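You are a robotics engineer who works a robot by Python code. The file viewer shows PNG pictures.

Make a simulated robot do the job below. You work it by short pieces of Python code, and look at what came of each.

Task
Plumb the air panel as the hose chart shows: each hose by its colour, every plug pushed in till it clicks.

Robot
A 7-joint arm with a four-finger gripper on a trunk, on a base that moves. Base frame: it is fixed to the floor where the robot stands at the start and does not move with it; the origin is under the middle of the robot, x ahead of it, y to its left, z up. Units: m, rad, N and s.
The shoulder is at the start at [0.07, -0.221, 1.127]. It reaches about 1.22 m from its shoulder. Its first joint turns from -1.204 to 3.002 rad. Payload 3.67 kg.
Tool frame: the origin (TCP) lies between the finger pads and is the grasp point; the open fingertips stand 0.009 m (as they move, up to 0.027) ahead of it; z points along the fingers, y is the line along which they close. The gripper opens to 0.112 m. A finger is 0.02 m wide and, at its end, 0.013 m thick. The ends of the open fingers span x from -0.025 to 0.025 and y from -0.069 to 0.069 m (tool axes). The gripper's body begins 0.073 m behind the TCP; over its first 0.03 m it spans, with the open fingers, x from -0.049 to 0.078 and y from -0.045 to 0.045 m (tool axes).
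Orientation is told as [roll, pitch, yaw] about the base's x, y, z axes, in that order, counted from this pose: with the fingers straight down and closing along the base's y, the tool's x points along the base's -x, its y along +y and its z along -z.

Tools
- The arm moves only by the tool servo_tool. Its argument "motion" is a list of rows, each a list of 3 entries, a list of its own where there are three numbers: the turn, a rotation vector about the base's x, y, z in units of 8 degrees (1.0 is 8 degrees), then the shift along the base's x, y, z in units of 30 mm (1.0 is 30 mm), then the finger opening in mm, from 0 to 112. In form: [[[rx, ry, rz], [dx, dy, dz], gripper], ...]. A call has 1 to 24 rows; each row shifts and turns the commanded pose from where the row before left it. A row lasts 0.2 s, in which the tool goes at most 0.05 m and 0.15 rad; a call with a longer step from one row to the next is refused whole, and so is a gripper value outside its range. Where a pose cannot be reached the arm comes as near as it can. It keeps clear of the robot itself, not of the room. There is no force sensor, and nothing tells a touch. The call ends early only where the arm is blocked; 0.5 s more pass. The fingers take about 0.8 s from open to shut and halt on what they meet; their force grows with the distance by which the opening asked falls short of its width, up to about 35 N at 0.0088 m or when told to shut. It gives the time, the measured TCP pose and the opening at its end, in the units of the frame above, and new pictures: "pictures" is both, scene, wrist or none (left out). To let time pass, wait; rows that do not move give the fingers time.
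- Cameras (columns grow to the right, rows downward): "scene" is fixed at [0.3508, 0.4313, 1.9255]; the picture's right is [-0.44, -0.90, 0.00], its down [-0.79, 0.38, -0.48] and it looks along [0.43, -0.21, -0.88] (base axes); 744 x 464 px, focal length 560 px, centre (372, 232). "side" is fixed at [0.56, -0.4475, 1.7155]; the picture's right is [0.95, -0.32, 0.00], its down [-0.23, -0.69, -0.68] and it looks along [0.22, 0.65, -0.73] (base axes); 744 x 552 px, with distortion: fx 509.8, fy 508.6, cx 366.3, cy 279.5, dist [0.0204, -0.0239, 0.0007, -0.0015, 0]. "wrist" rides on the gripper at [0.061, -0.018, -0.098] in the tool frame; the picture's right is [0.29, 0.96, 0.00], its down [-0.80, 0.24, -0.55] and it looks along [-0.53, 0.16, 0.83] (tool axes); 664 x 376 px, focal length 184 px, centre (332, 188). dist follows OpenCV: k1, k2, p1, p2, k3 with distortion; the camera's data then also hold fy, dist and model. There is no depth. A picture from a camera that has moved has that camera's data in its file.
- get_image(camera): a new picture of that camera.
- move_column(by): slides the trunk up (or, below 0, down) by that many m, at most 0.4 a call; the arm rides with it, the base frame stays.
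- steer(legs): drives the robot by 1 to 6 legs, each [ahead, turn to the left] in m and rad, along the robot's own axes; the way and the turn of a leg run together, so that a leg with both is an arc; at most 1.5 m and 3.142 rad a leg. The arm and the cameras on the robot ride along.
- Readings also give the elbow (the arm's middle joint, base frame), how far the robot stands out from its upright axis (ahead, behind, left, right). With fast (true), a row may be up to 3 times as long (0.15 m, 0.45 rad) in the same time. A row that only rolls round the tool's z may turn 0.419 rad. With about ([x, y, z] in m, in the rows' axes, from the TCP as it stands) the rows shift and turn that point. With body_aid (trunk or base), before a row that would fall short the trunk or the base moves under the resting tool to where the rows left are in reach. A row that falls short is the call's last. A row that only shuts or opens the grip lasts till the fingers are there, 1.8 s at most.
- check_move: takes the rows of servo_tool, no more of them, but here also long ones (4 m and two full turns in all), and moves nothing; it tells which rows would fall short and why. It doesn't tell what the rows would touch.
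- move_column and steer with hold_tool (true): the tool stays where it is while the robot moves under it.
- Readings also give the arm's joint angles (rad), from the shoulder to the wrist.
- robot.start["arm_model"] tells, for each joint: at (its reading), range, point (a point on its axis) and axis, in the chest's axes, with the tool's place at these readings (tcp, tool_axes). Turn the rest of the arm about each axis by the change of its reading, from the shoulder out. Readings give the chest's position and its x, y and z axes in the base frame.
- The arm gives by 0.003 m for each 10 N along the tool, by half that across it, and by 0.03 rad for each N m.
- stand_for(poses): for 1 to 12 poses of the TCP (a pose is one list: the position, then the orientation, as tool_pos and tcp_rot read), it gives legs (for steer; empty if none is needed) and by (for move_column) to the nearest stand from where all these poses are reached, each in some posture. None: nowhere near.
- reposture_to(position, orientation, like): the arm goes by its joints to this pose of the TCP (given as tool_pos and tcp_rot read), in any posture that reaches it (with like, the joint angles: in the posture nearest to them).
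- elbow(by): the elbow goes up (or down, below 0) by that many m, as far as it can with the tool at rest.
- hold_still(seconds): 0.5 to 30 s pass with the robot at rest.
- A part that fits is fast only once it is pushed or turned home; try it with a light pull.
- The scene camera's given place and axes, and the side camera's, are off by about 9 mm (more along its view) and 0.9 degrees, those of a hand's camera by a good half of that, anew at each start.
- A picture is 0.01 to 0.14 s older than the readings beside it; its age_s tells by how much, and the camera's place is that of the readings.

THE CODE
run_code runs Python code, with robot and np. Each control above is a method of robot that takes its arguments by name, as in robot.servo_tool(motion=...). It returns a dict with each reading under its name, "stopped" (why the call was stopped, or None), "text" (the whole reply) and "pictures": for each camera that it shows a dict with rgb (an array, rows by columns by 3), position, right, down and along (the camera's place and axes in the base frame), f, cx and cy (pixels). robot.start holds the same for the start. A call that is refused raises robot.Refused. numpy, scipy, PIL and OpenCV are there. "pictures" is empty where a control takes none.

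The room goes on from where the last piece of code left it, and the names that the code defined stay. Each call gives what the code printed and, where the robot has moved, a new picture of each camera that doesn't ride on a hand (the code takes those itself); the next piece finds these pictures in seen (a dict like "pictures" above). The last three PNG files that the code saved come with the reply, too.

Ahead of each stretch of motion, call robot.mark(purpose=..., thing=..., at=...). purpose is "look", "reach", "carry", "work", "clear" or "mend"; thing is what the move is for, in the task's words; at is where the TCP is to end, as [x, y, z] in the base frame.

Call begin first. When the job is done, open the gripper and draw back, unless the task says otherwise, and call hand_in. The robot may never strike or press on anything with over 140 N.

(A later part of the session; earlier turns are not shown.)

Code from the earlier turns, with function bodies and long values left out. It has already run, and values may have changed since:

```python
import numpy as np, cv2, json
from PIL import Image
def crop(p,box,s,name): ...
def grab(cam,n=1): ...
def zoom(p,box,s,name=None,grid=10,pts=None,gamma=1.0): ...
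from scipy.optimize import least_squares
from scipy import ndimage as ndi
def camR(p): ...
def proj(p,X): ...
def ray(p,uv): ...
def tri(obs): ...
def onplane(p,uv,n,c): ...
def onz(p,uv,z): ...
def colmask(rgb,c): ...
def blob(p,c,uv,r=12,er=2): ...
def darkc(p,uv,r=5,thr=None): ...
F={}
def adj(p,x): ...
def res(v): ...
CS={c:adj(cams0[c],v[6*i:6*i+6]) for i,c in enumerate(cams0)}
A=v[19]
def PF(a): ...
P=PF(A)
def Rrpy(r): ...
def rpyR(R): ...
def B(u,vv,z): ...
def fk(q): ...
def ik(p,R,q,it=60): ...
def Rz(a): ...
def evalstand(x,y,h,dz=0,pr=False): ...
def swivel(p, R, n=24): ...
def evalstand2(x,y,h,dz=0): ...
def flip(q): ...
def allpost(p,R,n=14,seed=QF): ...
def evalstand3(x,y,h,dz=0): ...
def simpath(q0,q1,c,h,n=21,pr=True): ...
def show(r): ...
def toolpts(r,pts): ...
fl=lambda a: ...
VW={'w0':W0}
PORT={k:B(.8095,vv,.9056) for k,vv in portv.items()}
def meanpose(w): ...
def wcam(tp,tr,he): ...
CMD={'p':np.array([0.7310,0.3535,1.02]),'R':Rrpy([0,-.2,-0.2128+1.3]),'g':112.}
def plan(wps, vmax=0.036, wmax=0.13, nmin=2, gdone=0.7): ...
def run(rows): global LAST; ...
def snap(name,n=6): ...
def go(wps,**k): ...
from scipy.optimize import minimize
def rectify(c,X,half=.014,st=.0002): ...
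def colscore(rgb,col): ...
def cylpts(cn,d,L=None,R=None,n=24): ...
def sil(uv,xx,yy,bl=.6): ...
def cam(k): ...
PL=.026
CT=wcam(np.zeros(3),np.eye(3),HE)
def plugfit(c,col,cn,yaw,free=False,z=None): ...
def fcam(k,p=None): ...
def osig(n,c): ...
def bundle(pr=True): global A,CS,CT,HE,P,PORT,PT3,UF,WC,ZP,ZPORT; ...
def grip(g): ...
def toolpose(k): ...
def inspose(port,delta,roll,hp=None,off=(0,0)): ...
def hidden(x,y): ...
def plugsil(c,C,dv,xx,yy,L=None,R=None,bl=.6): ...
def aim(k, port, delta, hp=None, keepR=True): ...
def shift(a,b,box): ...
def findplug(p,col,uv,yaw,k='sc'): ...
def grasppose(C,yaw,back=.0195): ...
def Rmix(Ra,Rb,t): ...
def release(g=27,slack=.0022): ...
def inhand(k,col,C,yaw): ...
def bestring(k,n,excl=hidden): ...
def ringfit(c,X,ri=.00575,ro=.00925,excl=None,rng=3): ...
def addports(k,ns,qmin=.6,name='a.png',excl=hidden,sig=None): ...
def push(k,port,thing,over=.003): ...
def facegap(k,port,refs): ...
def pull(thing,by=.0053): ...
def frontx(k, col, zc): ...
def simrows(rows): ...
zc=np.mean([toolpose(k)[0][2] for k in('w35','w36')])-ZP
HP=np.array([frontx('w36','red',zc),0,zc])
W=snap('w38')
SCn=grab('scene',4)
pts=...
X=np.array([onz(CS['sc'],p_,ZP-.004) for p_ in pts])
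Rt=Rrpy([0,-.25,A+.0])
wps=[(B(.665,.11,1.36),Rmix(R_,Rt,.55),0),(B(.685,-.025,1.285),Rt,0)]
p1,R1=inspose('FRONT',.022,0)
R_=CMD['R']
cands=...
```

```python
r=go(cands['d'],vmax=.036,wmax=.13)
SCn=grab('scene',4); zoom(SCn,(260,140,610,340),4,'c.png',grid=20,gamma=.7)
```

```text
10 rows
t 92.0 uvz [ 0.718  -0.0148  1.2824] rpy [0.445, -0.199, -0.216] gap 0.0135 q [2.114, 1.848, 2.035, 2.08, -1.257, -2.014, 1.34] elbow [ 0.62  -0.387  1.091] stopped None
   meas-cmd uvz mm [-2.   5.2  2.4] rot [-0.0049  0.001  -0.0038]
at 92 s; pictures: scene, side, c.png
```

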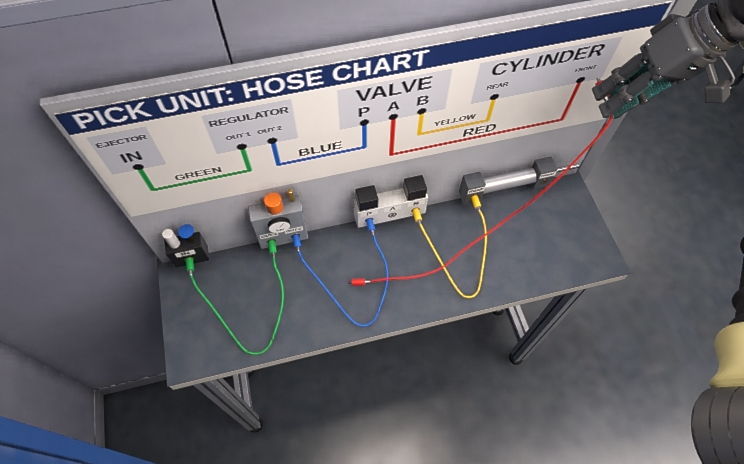

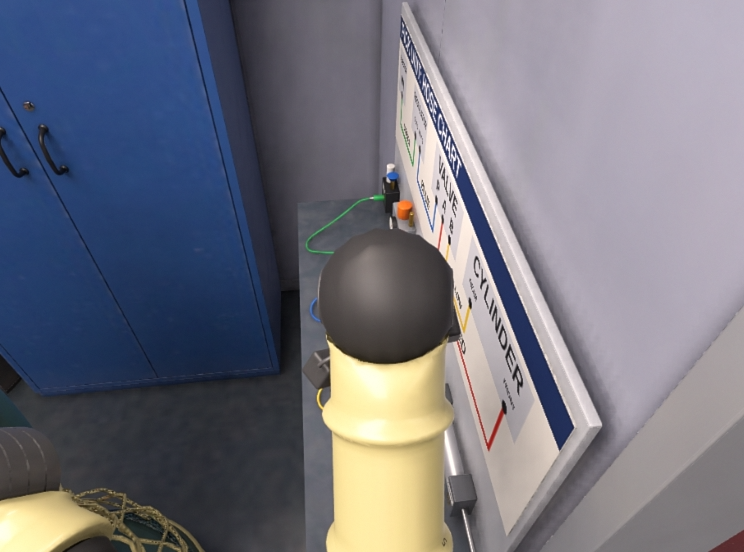

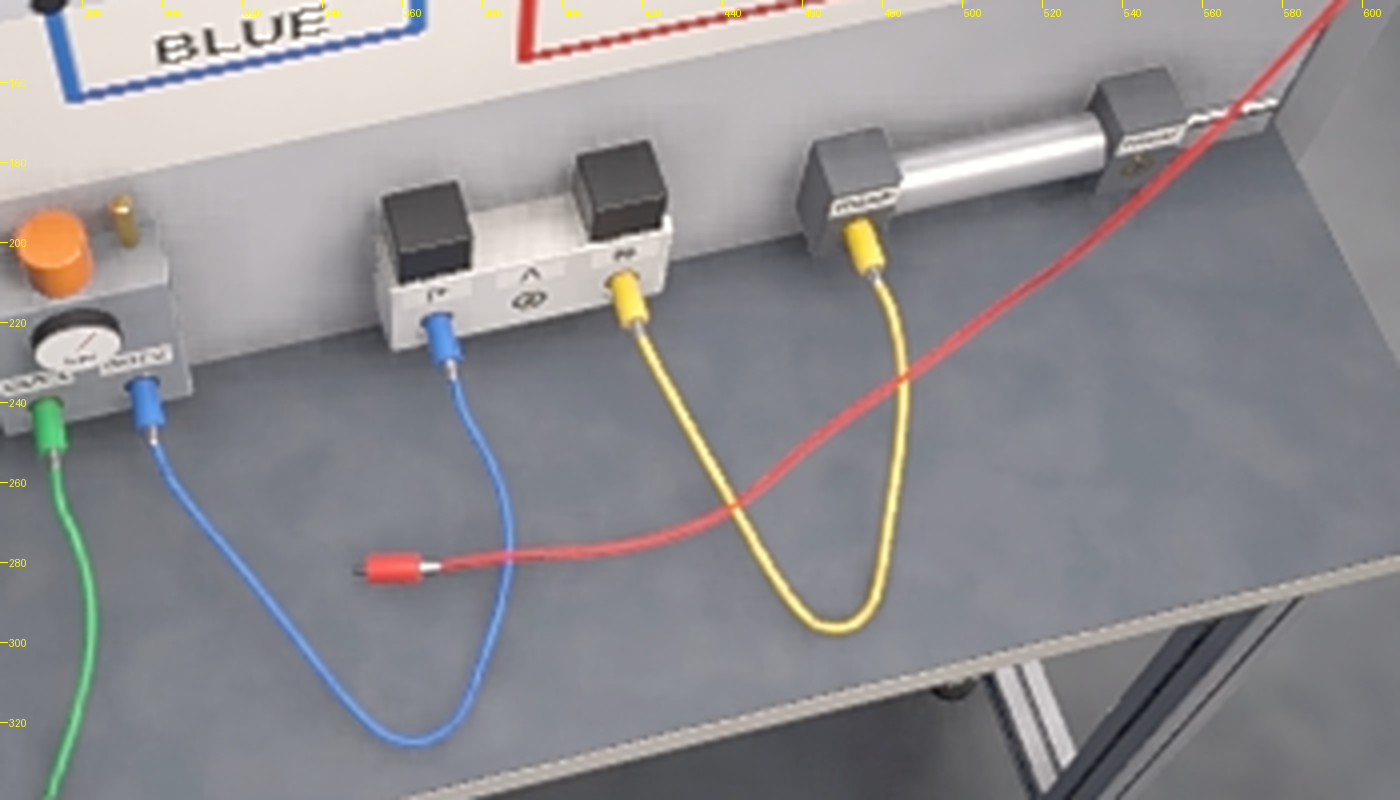

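```python
R_=CMD['R']; p1=p1-B(.001,.001,.0008)
wps=[(B(.715,-.035,1.10),Rmix(R_,R1,.55),0),(p1+B(-.018,0,.03),Rmix(R_,R1,.97),0),(p1,R1,0)]
simrows(plan(wps,vmax=.04))
r=go(wps,vmax=.04)
W=snap('w39'); zoom(W,(0,0,664,376),2.2,'a.png',grid=50,gamma=.7,pts=proj(W,np.array(list(PORT.values()))))
zoom(W,(290,170,350,255),11,'b.png',grid=5,gamma=.6,pts=proj(CT,np.array([HP+[-.013-.022,0,0],HP+[-.0215,0,0]])))
addports('w39',['FRONT'],name='c.png',sig=.25)
print(frontx('w39','red',zc),shift(VW['w36'],VW['w39'],(324,174,340,190)))
```

```text
elbow: lowest [ 0.5355 -0.4514  1.0035] farthest [ 0.6113 -0.4007  1.0775] end [ 0.5355 -0.4514  1.0035] [ 2.0952  2.1174  1.3174  2.2136 -1.6657 -1.8901  1.1758]
10 rows
t 95.2 uvz [ 0.7469 -0.0416  0.9303] rpy [0.002, 0.0, -0.217] gap 0.0135 q [1.756, 2.082, 1.518, 2.201, -1.58, -1.71, 1.183] elbow [ 0.534 -0.469  1.084] stopped None
   meas-cmd uvz mm [2.1 2.2 0.8] rot [ 0.002  -0.     -0.0038]
w39 meanpose-cmd uvz mm [3.4 1.1 0.8]
w39 FRONT [316.9824 219.6952] [-0.   0.5  0.3] 0.96
-0.020299999999999957 (array([-1.2087,  1.2666]), np.float64(0.9077963459324547))
at 95 s; pictures: scene, side, a.png, b.png, c.png
```

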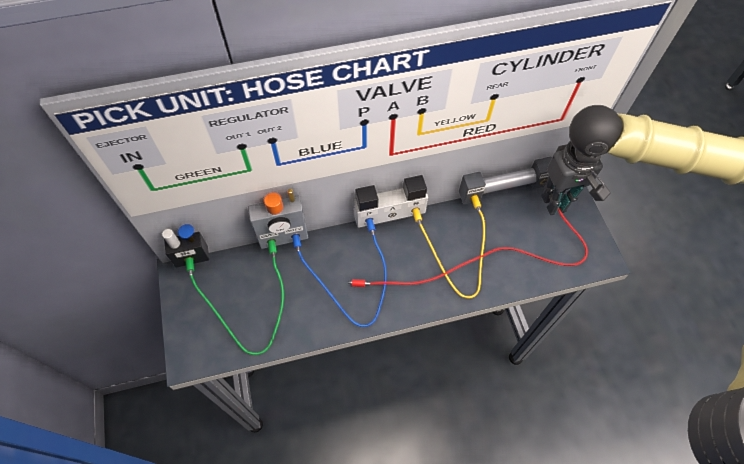

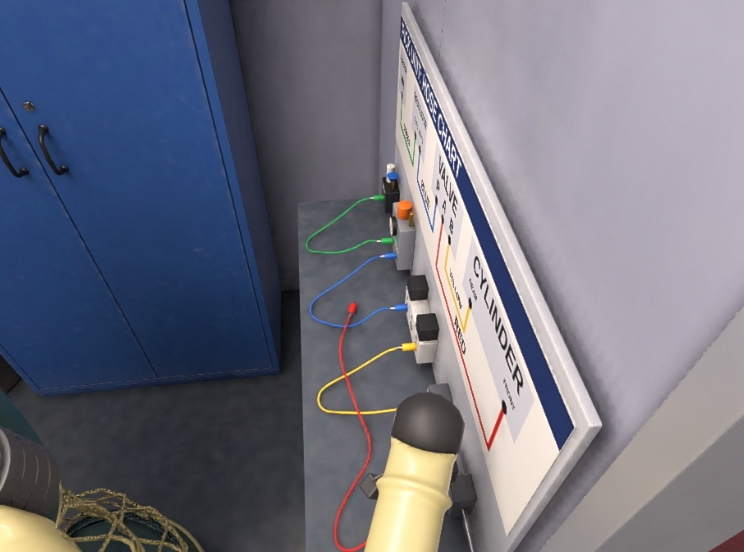

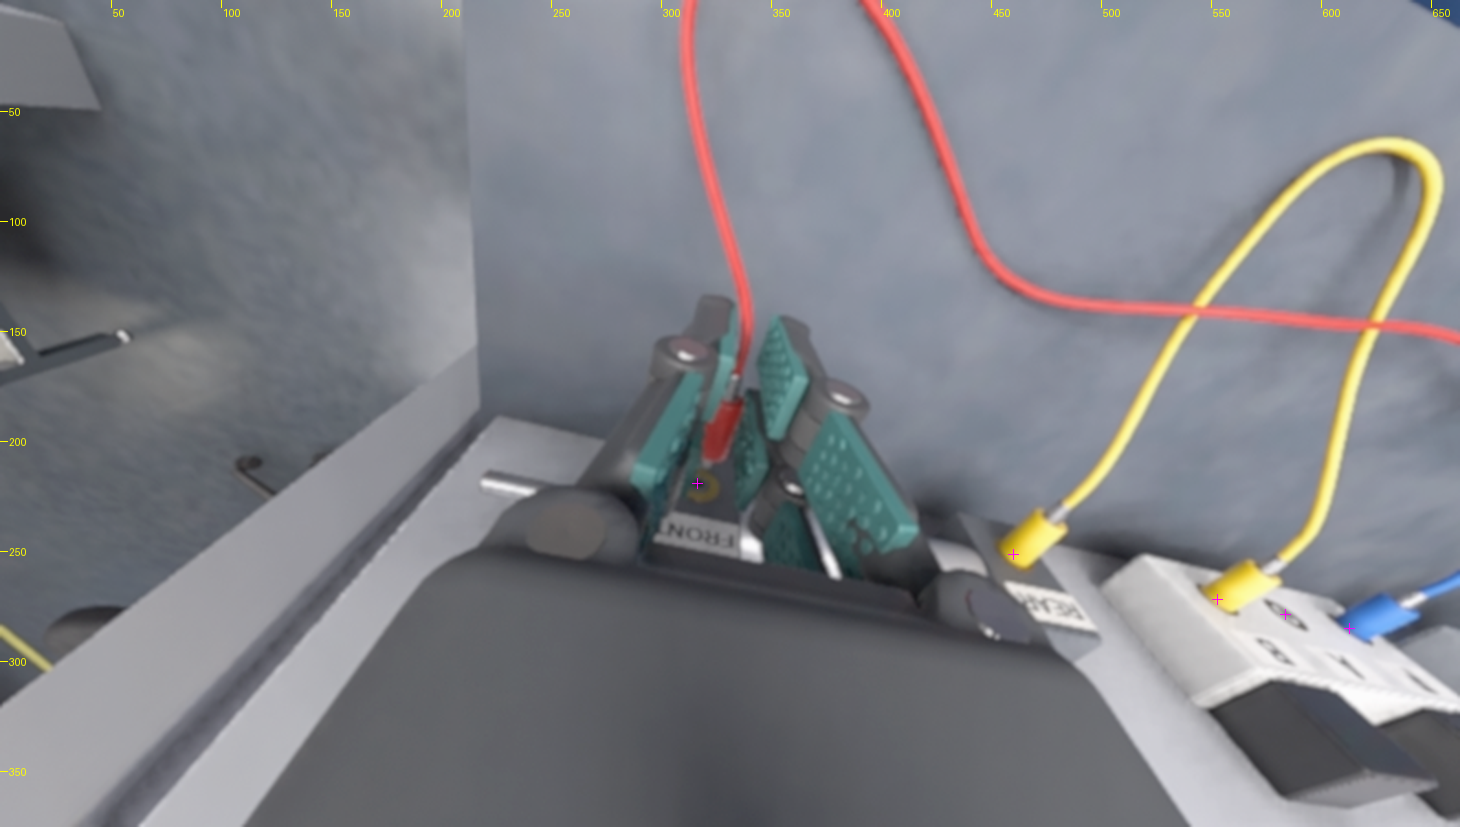

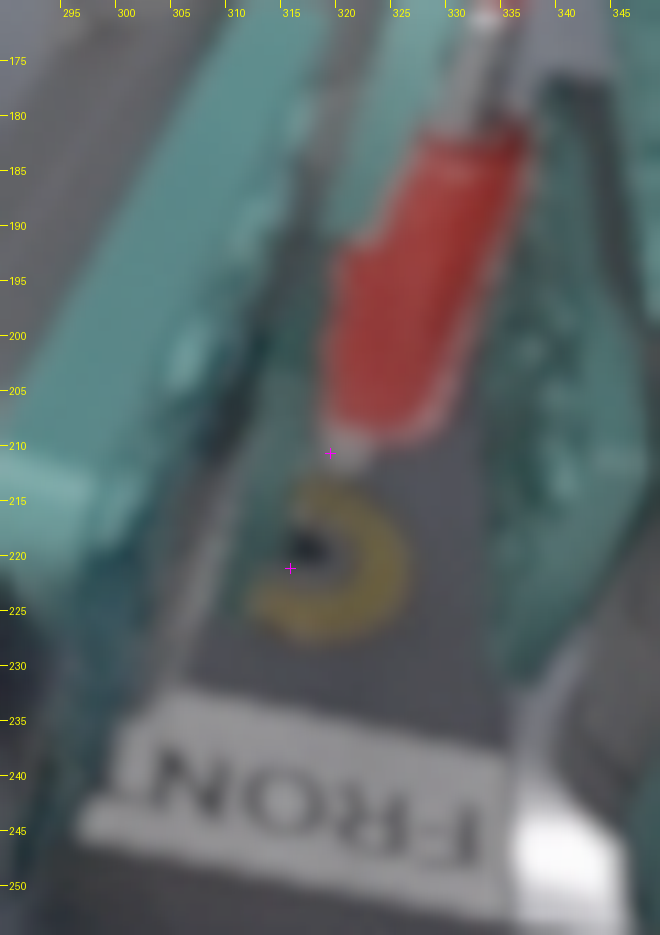

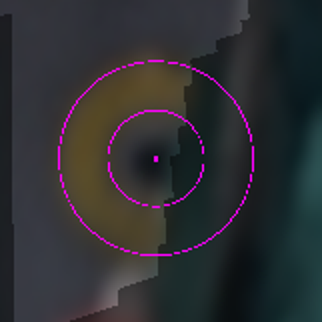

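```python
ims=[zoom(VW[k],(310,160,350,220),10,grid=5,gamma=.6,pts=proj(CT,np.array([HP+[-.013,0,-.007],HP+[.013,0,-.007],HP+[-.0215,0,0]]))) for k in('w36','w37','w39')]
Image.fromarray(np.hstack([np.array(i) for i in ims])).save('a.png')
addports('w39',['A'],name=None,sig=.6)
bundle(False); print(P@aim('w39','FRONT',0)[1])
```

```text
w39 A [586.1493 280.8749] [0.  0.2 2.5] 0.04
[0.0197 0.0004 0.0001]
at 95 s; pictures: a.png
```

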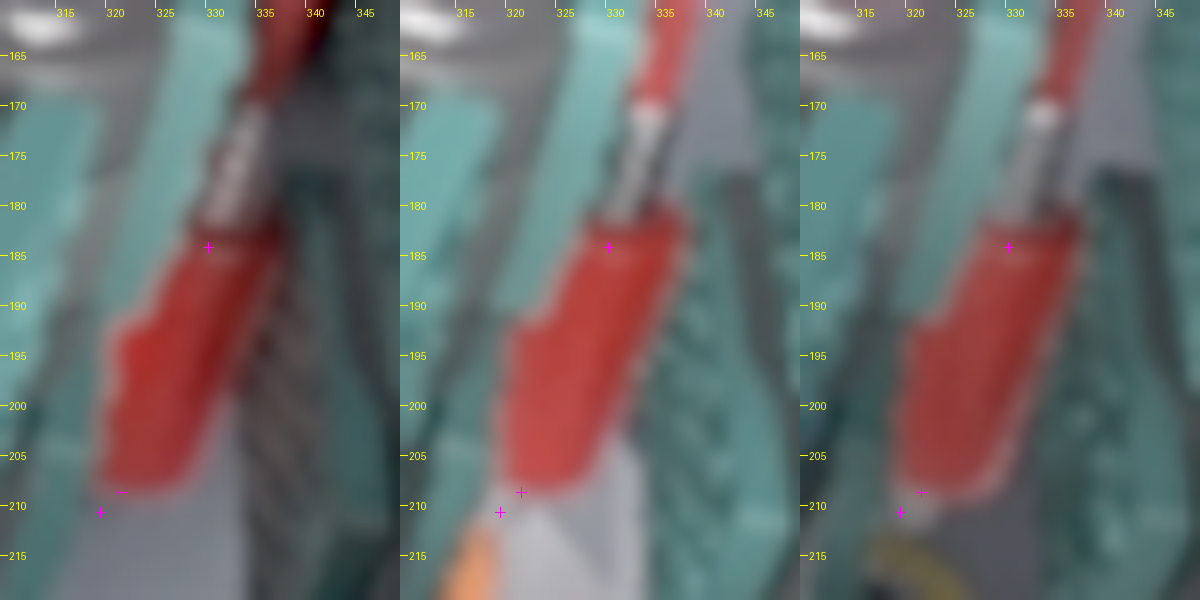

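```python
F['pFRONT']['w39']+=[.2,0]; bundle(False)
r=push('w39','FRONT','red hose plug into cylinder FRONT')
W=snap('w40'); facegap('w40','FRONT',[]); print('plug x',frontx('w40','red',zc))
zoom(W,(290,170,350,255),11,'b.png',grid=5,gamma=.6,pts=proj(CT,np.array([HP+[-.013,0,0]])))
```

```text
need [8.1 0.5 0.2]
t 96.7 uvz [ 0.7662 -0.0434  0.9299] rpy [-0.001, 0.008, -0.214] gap 0.0135 q [1.754, 2.061, 1.517, 2.15, -1.576, -1.71, 1.154] elbow [ 0.541 -0.462  1.084] stopped None
   meas-cmd uvz mm [-1.2 -0.2  0.3] rot [-0.001   0.008  -0.0008]
w40 meanpose-cmd uvz mm [-0.6  0.   0.5]
w40 port - plug front (mm) [1.05 0.71 0.53] pose-cmd [-0.57  0.04  0.46]
plug x -0.022099999999999946
at 97 s; pictures: scene, side, b.png
```

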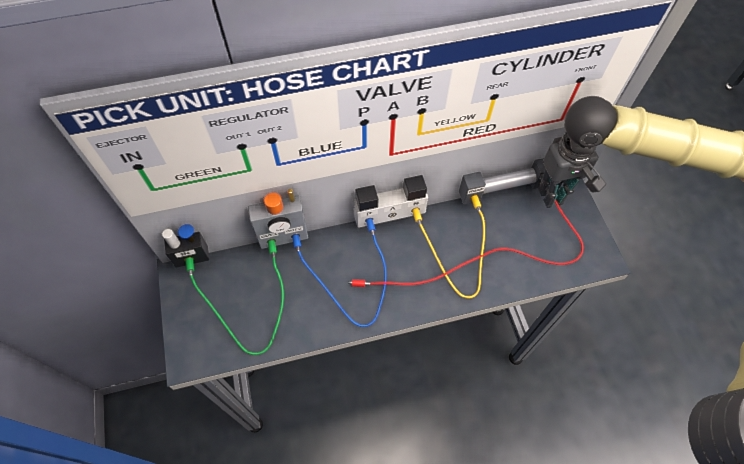

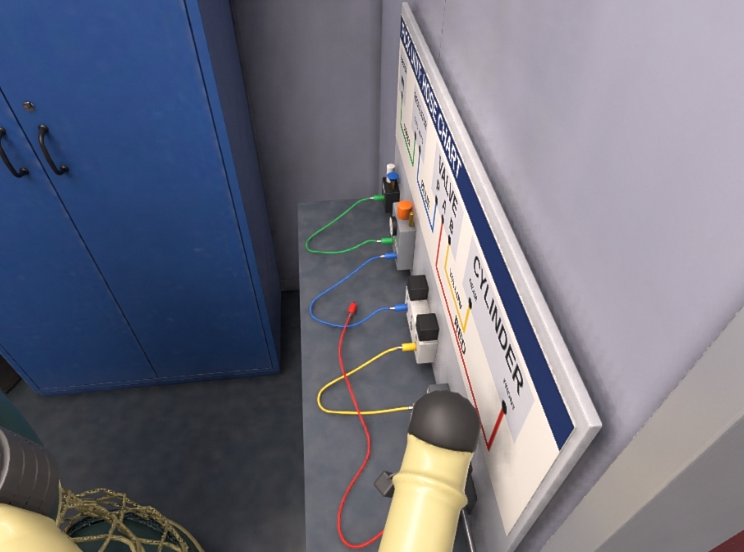

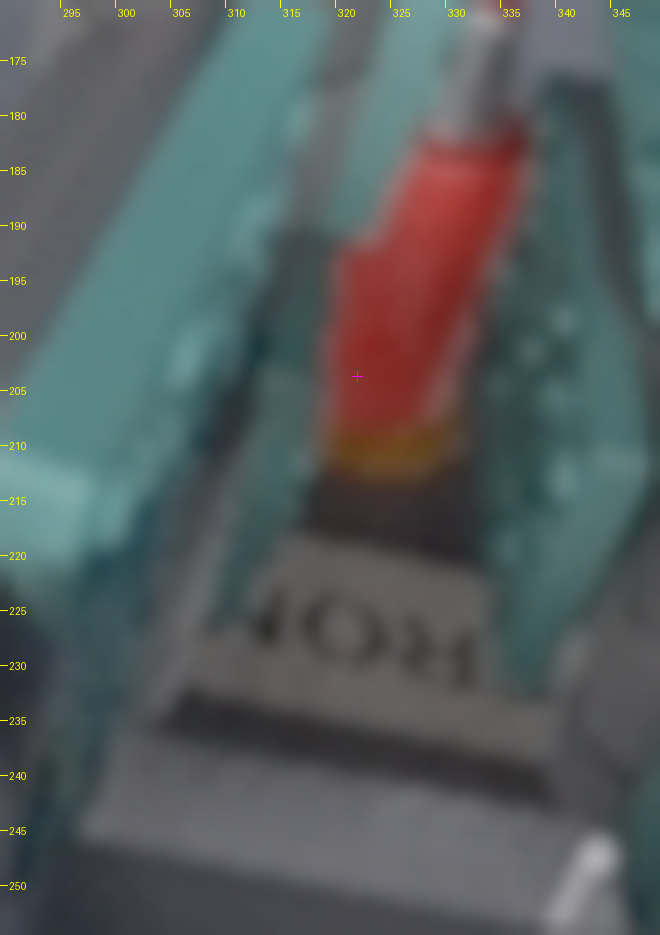

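```python
def planegap(k0,k1,port,hp,box):
    # face texture from view k0 (port ring known there); find the gap in view k1 with the plug's axis on the port's axis
    c0=cam(k0); X0=onplane(c0,F['p'+port][k0],P[0],UF)
    a,b=np.meshgrid(np.arange(box[0],box[1],.0003),np.arange(box[2],box[3],.0003)); D=a.reshape(-1,1)*P[1]+b.reshape(-1,1)*P[2]
    g0=VW[k0]['rgb'].astype(float).mean(2); g1=VW[k1]['rgb'].astype(float).mean(2); tp,tr=toolpose(k1)
    u0=proj(c0,X0+D); t=ndi.map_coordinates(g0,u0[:,::-1].T,order=1)
    def uv1(x): return proj(CT,hp+[-PL/2-x[0]*1e-3,x[1]*1e-3,0]+D@tr)
    ok=~hidden(*u0.T)&~hidden(*uv1([0,0]).T)
    def cost(x): return -np.corrcoef(t[ok],ndi.map_coordinates(g1,uv1(x)[ok][:,::-1].T,order=3))[0,1]
    best=min((cost([i,j]),i,j) for i in np.arange(-3,4.) for j in(-1,0,1))
    s=minimize(cost,best[1:],method='Nelder-Mead',options={'xatol':.01,'initial_simplex':np.array(best[1:])+np.array([[0,0],[.5,0],[0,.5]])}); print(port,k1,'gap, side (mm)',s.x,'corr',round(-s.fun,3),ok.sum()); return s.x
bx=(-.008,.012,.011,.03)
planegap('w12','w13','IN',np.array([-.0214,0,.0203]),bx)
planegap('w17','w18','P',np.array([-.0199,0,.0226]),bx)
planegap('w27','w28','B',np.array([-.0199,0,.0199]),bx)
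planegap('w32','w33','REAR',np.array([-.0194,0,.0203]),bx)
planegap('w39','w40','FRONT',np.array([-.0206,0,.0200]),bx)
ims=[zoom(VW[k],(305,175,345,245),9,grid=5,gamma=.55) for k in('w13','w33','w40')]
Image.fromarray(np.hstack([np.array(i) for i in ims])).save('a.png')
```

```text
IN w13 gap, side (mm) [-0.2826  0.4681] corr 0.967 2883
P w18 gap, side (mm) [0.1206 0.3077] corr 0.927 2552
B w28 gap, side (mm) [0.2245 0.3126] corr 0.906 2786
REAR w33 gap, side (mm) [-0.4549  0.2286] corr 0.887 2683
FRONT w40 gap, side (mm) [1.7834 0.5417] corr 0.982 2868
at 97 s; pictures: a.png
```

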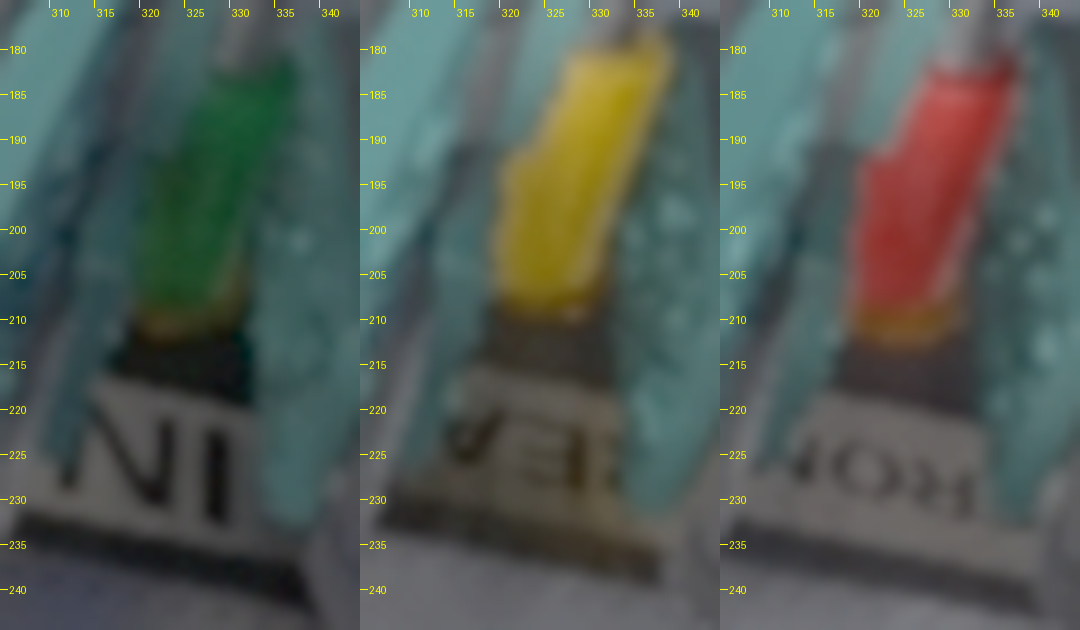

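```python
planegap('w6','w7','O1',np.array([-.0197,0,.0204]),(.004,.02,.008,.03))
planegap('w22','w23','O2',np.array([-.0187,0,.0196]),(-.022,-.004,.008,.03))
pb=CMD['p']+.003*P[0]
robot.mark(purpose='work',thing='red hose plug into cylinder FRONT',at=fl(pb))
r=run([[[0,0,0],fl(.003*f*P[0]/.03),0.] for f in(.55,.45)])
W=snap('w41'); facegap('w41','FRONT',[])
planegap('w39','w41','FRONT',np.array([-.0206,0,.0200]),bx); print('plug',shift(VW['w40'],VW['w41'],(324,174,340,190)))
ims=[zoom(VW[k],(305,175,345,245),9,grid=5,gamma=.55) for k in('w40','w41')]
Image.fromarray(np.hstack([np.array(i) for i in ims])).save('a.png')
```

```text
O1 w7 gap, side (mm) [-0.0311 -0.1297] corr 0.972 2692
O2 w23 gap, side (mm) [-0.3062  0.5563] corr 0.888 2570
t 97.4 uvz [ 0.7672 -0.042   0.9314] rpy [-0.001, 0.013, -0.215] gap 0.0135 q [1.752, 2.058, 1.517, 2.143, -1.574, -1.71, 1.15] elbow [ 0.541 -0.461  1.09 ] stopped None
   meas-cmd uvz mm [-3.3  1.2  1.8] rot [-0.001   0.013  -0.0018]
w41 meanpose-cmd uvz mm [-2.5  0.3  1.1]
w41 port - plug front (mm) [0.12 0.43 0.04] pose-cmd [-2.54  0.31  1.11]
FRONT w41 gap, side (mm) [-0.1844  0.5901] corr 0.953 2806
plug (array([ 0.0587, -0.1103]), np.float64(0.9938215375939207))
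at 97 s; pictures: scene, side, a.png
```

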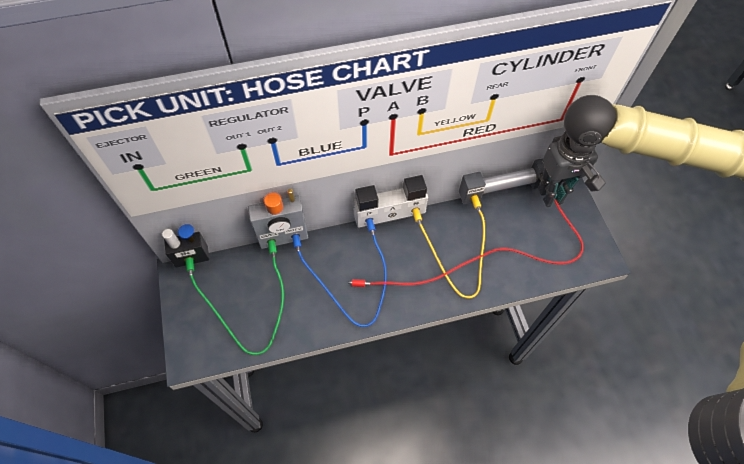

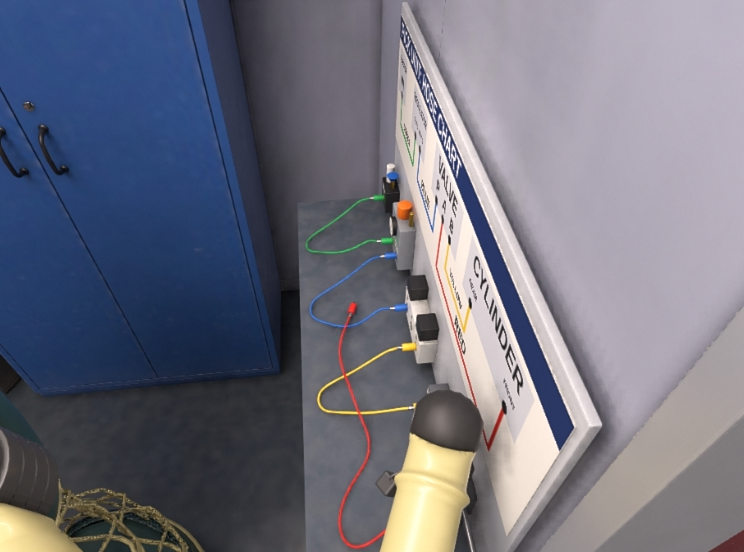

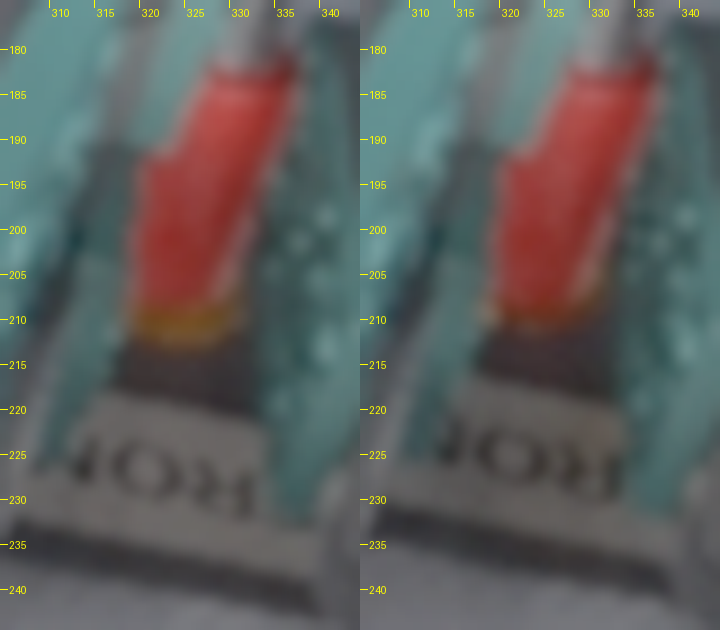

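```python
r=pull('red hose plug in FRONT',.0068)
W=snap('w42'); facegap('w42','FRONT',[]); planegap('w39','w42','FRONT',np.array([-.0206,0,.0200]),bx)
SCn=grab('scene',10); SDn=grab('side',10)
C,y,uv=findplug(SCn,'red',(358,283),1.1); C2,y2,uv2=findplug(SDn,'red',(352,308),1.1,'sd')
print(tri([(CS['sc'],uv),(CS['sd'],uv2)]))
zoom(SCn,(335,255,405,310),16,'a.png',grid=5,gamma=.7)
zoom(SDn,(325,290,385,345),16,'b.png',grid=5,gamma=.7)
```

```text
t 98.0 uvz [ 0.7669 -0.0419  0.9309] rpy [0.001, -0.002, -0.217] gap 0.0135 q [1.752, 2.063, 1.518, 2.157, -1.585, -1.707, 1.159] elbow [ 0.541 -0.461  1.083] stopped None
   meas-cmd uvz mm [3.2 1.2 1.3] rot [ 0.001  -0.002  -0.0038]
w42 meanpose-cmd uvz mm [4.2 0.1 1. ]
w42 port - plug front (mm) [-0.09  0.7  -0.36] pose-cmd [4.17 0.12 1.02]
FRONT w42 gap, side (mm) [-0.1219  0.5728] corr 0.935 2885
red at [0.6907 0.3965 0.8573] yaw 59.4
red at [0.6908 0.3967 0.8573] yaw 56.6
(array([0.759 , 0.2413, 0.8575]), [array([ 0., -0.]), array([-0.1, -0. ])])
at 98 s; pictures: scene, side, a.png, b.png
```

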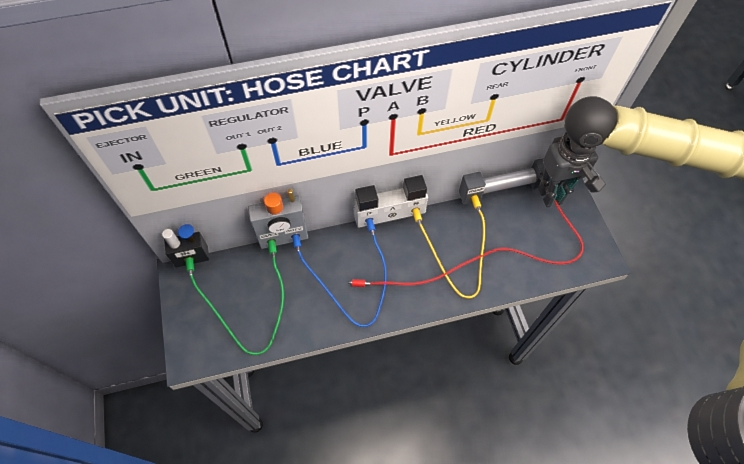

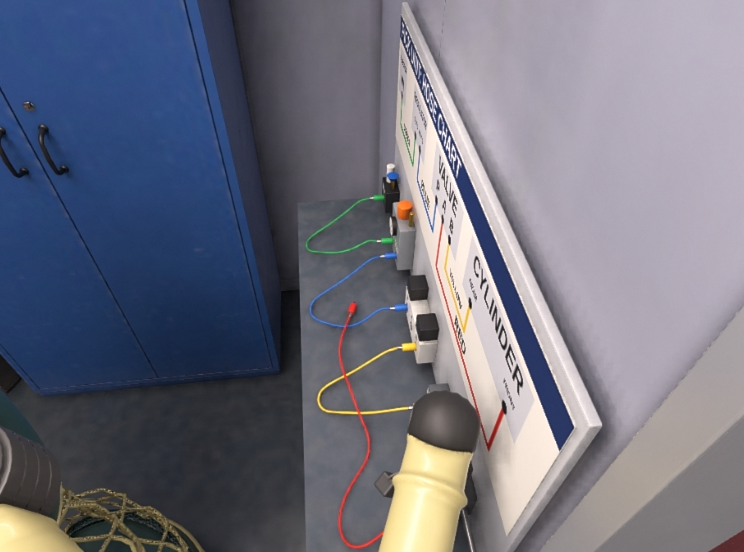

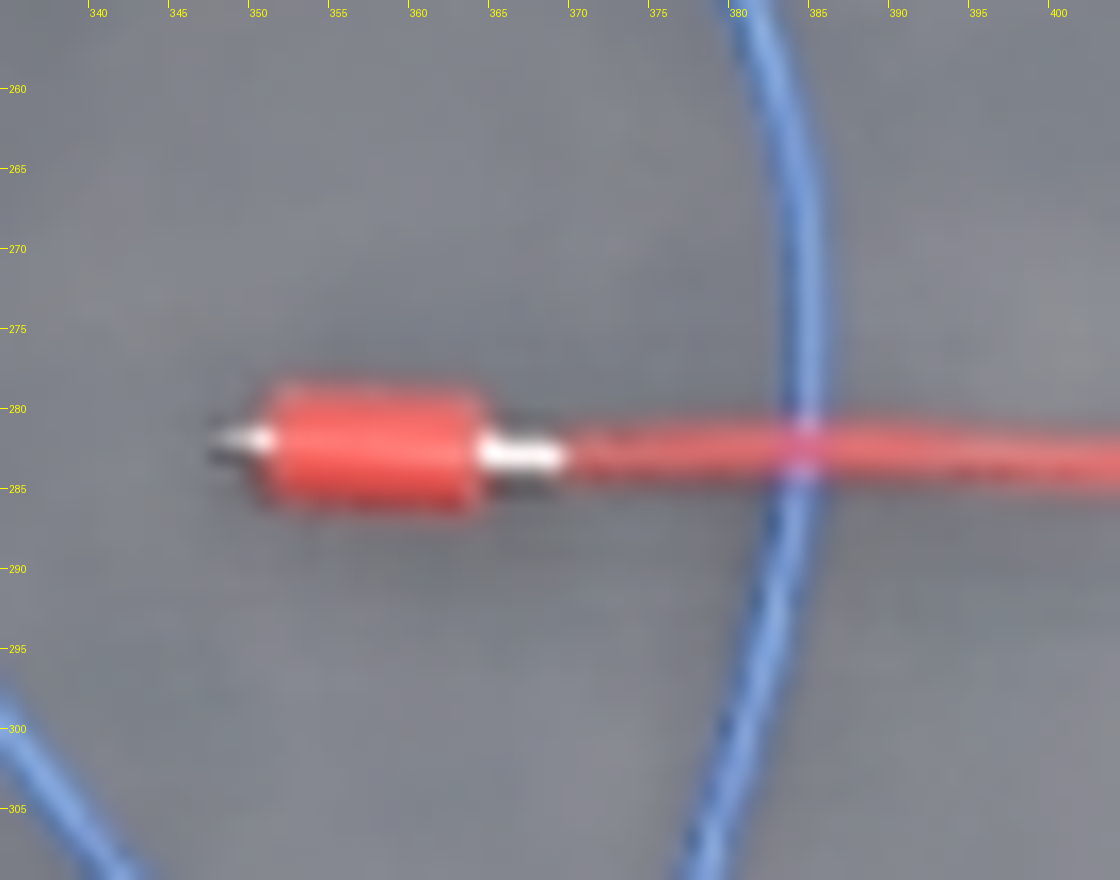

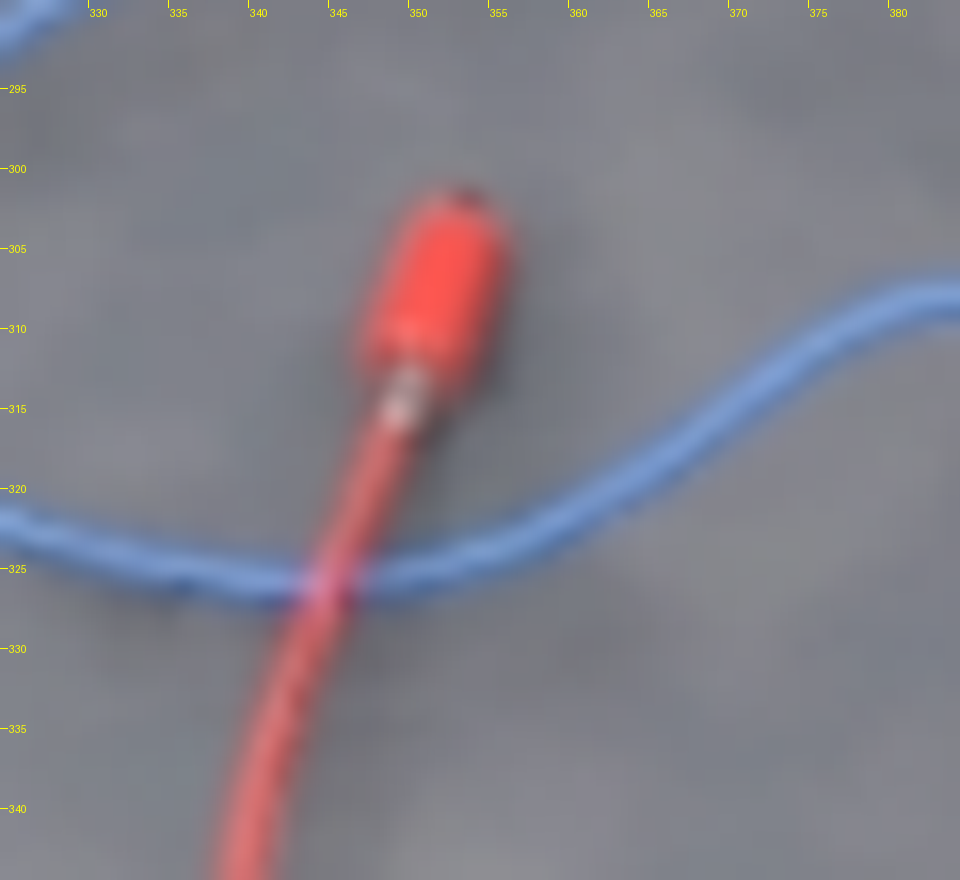

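```python
def curve3d(col,scpts):
    f=colscore(SDn['rgb'],col); out=[]
    for uv in scpts:
        zs=np.arange(.850,.925,.0005); X=np.array([onz(CS['sc'],uv,z) for z in zs]); u=proj(CS['sd'],X)
        val=ndi.map_coordinates(f,u[:,::-1].T,order=1); w=np.clip(val-.6*val.max(),0,None); out.append((w@X)/w.sum())
    return np.array(out)
Xb=curve3d('blue',[(381.5,255),(383.3,262),(384.8,270),(385,277),(383.8,289),(382,298),(378.5,308)])
C=(C+C2)/2; yaw=np.radians(58.5)
d=np.array([np.cos(yaw),np.sin(yaw),0]); e=np.array([-d[1],d[0],0])
for X in Xb: print(P@X,'along, side',np.round([(X-C)@d*1e3,(X-C)@e*1e3],1))
a,_=tri([(CS['sc'],(347.8,282.3)),(CS['sd'],(353.8,301.8))]); b,_=tri([(CS['sc'],(369.7,283.1)),(CS['sd'],(349.2,316.2))]); print(P@a,P@b,np.degrees(np.arctan2(*(a-b)[[1,0]])))
print([P@tri([(CS['sc'],(384.6,282.5)),(CS['sd'],(344.6,326))])[0]])
```

```text
[0.7223 0.3397 0.8958] along, side [-43.3 -48.5]
[0.7105 0.3387 0.8862] along, side [-48.1 -37.7]
[0.6968 0.3389 0.8762] along, side [-52.4 -24.7]
[0.6848 0.3415 0.8686] along, side [-54.  -12.5]
[0.6632 0.3495 0.8601] along, side [-53.5  10.5]
[0.6464 0.3577 0.8567] along, side [-51.4  29. ]
[0.6217 0.3717 0.8728] along, side [-46.3  57. ]
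[0.6976 0.4171 0.8557] [0.6836 0.3742 0.859 ] 59.76109581115223
[array([0.6731, 0.3445, 0.8655])]
at 98 s; pictures: none, as the robot has not moved
```

```python
yaw=np.radians(59)
gp,gR=grasppose(C,yaw,back=.0182); gp[2]=0.8770; gp=gp-B(.0012,.0002,0)
up=CMD['p']-.034*CMD['R'][:,2]-.012*P[0]
R_=CMD['R']
wps=[(up,R_,29),(B(.72,.12,.995),Rmix(R_,gR,.35),29),(B(.69,.35,.96),Rmix(R_,gR,.95),29),(gp+[0,0,.035],gR,29),(gp,gR,29)]
simrows(plan(wps,vmax=.044,wmax=.14))
robot.mark(purpose='clear',thing='red hose plug in FRONT',at=fl(up))
release(slack=.0025)
robot.mark(purpose='reach',thing='other red hose plug',at=fl(gp))
r=go(wps,vmax=.044,wmax=.14)
W=snap('w43'); zoom(W,(0,0,664,376),2.2,'a.png',grid=50,gamma=.8,pts=proj(W,np.array([PORT['P'],PORT['O2'],C])))
h=inhand('w43','red',C,yaw)
zoom(W,(280,100,400,230),8,'b.png',gamma=.8)
```

```text
elbow: lowest [ 0.5394 -0.4671  1.0953] farthest [ 0.7488 -0.0978  1.1159] end [ 0.7486 -0.0977  1.1103] [ 1.48    1.223   1.6207  1.9448 -1.6123 -1.5491  0.5389]
t 98.5 uvz [ 0.7662 -0.0432  0.9308] rpy [0.003, -0.002, -0.217] gap 0.0273 q [1.754, 2.061, 1.525, 2.166, -1.583, -1.712, 1.168] elbow [ 0.54 -0.46  1.09] stopped None
   meas-cmd uvz mm [ 0.1 -0.   1.2] rot [ 0.003  -0.002  -0.0038]
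15 rows
t 102.7 uvz [0.6864 0.3788 0.8799] rpy [0.002, -0.002, 1.026] gap 0.0285 q [1.611, 1.227, 1.466, 1.943, -1.583, -1.499, 0.536] elbow [ 0.747 -0.098  1.137] stopped None
   meas-cmd uvz mm [ 2.6 -0.4  2.9] rot [ 0.0025  0.0012 -0.0037]
w43 meanpose-cmd uvz mm [ 3.4 -0.6  3. ]
plug in tool [-19.8   1.9  22.8] yaw off -1.4
at 103 s; pictures: scene, side, a.png, b.png
```

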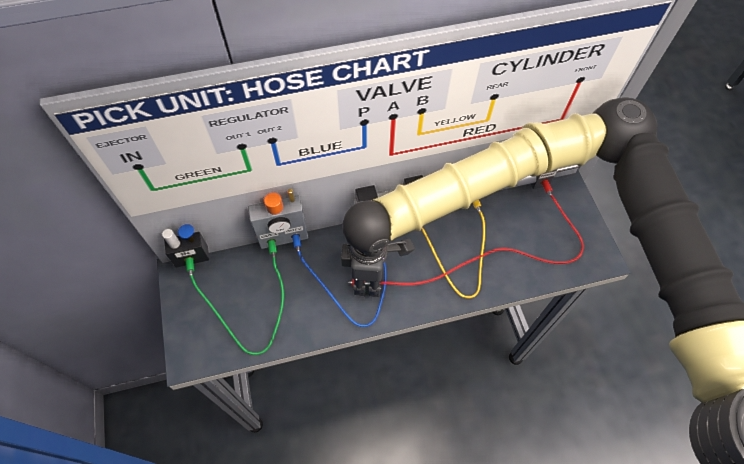

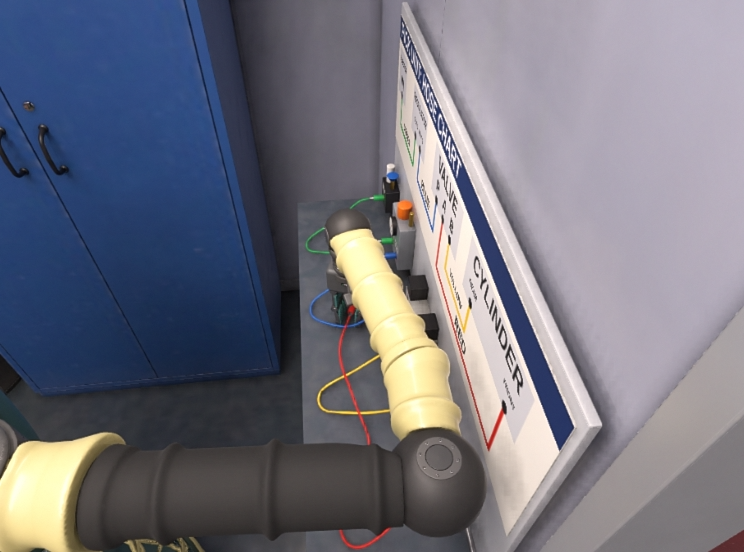

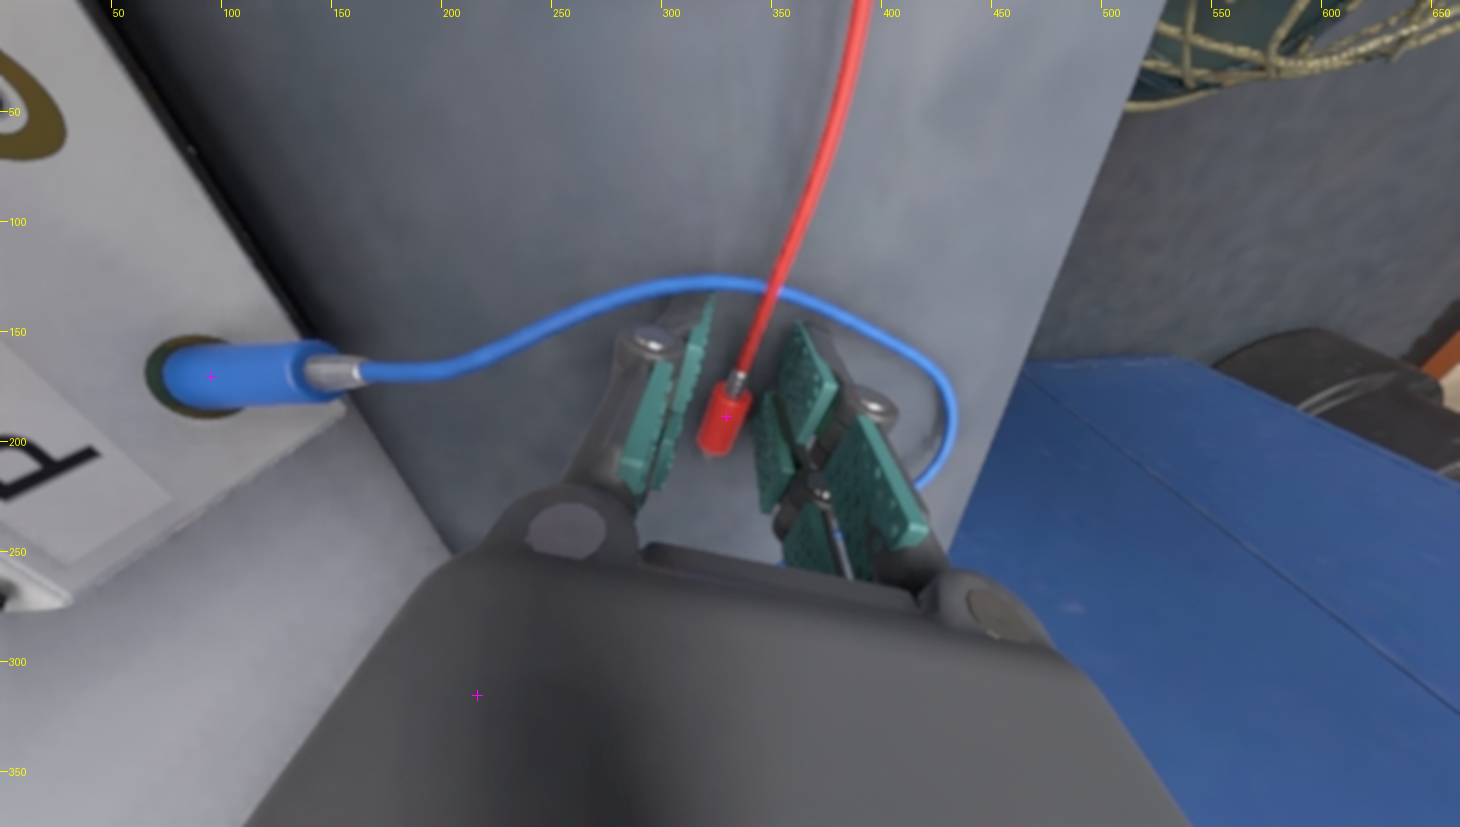

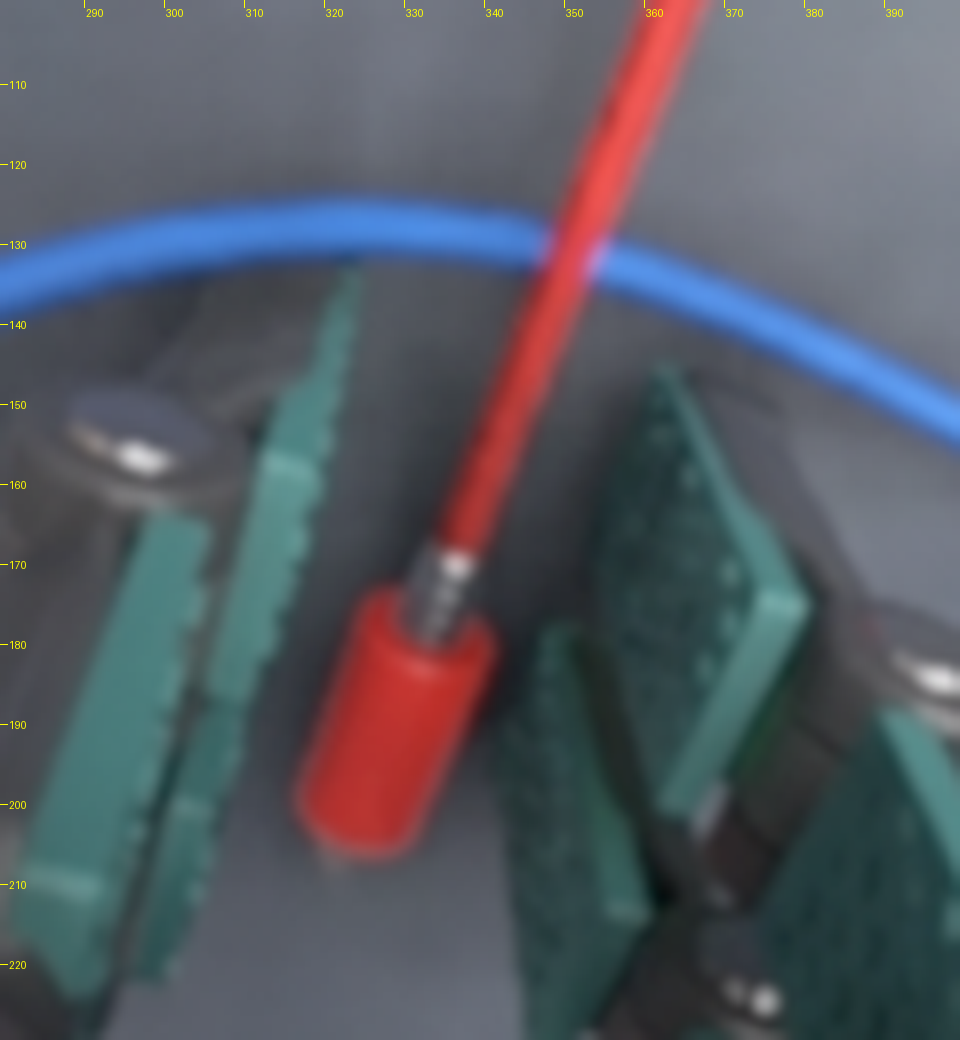

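```python
def tiltfit(k,col,zf,x0,hide=False):
    yy,xx=np.mgrid[166:214,310:346]; f=colscore(VW[k]['rgb'][166:214,310:346],col); bg=np.percentile(f,25); f=np.clip((f-bg)/(0.85*(np.percentile(f,94)-bg)),0,1)
    wt=np.ones_like(f)
    if hide: wt=(xx>np.interp(yy,[166,180,191,192,214],[334,329,325,321.5,320]))*1.
    def rs(x):
        dv=np.array([-np.cos(x[3]*.05)*np.cos(x[2]*.05),np.sin(x[2]*.05),np.sin(x[3]*.05)]); Cc=np.array([x0-.013+x[0]*1e-3,x[1]*1e-3,zf])-dv*.013
        return (wt*(plugsil(CT,Cc,dv,xx,yy)-f)).ravel()
    s=least_squares(rs,np.zeros(4)+.01,loss='soft_l1',f_scale=.3); print(k,'centre x, y (mm)',round(x0*1e3+s.x[0],1),round(s.x[1],1),'yaw, nose-down (deg)',np.round(np.degrees(s.x[2:]*.05),1)); return s.x
tiltfit('w35','red',.0203,-.0205); tiltfit('w43','red',.0228,-.02)
r=run([[[0,0,0],fl(B(-.0012,0,-.002)/.03),22.],[[0,0,0],[0,0,0],0.]])
W=snap('w44'); zf=toolpose('w44')[0][2]-ZP; print(zf)
tiltfit('w36','red',.020,-.0205,True); tiltfit('w37','red',.020,-.0205,True); tiltfit('w44','red',zf,-.02,True)
ims=[zoom(VW[k],(310,160,350,220),10,grid=5,gamma=.6) for k in('w36','w44')]
Image.fromarray(np.hstack([np.array(i) for i in ims])).save('a.png')
```

```text
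w35 centre x, y (mm) -20.9 0.6 yaw, nose-down (deg) [-0.7 -1.8]
w43 centre x, y (mm) -19.3 1.6 yaw, nose-down (deg) [-1.   2.4]
t 103.4 uvz [0.6833 0.3788 0.878 ] rpy [0.002, -0.002, 1.026] gap 0.0134 q [1.609, 1.225, 1.463, 1.944, -1.583, -1.496, 0.539] elbow [ 0.746 -0.099  1.136] stopped None
   meas-cmd uvz mm [ 0.8 -0.3  3. ] rot [ 0.0025  0.0012 -0.0037]
w44 meanpose-cmd uvz mm [ 1.8 -0.7  3.3]
0.020991962911304007
w36 centre x, y (mm) -21.6 0.7 yaw, nose-down (deg) [ 0.9 -2. ]
w37 centre x, y (mm) -22.1 0.5 yaw, nose-down (deg) [-0.2 -6.1]
w44 centre x, y (mm) -20.0 1.1 yaw, nose-down (deg) [ 0.4 -0. ]
at 103 s; pictures: scene, side, a.png
```

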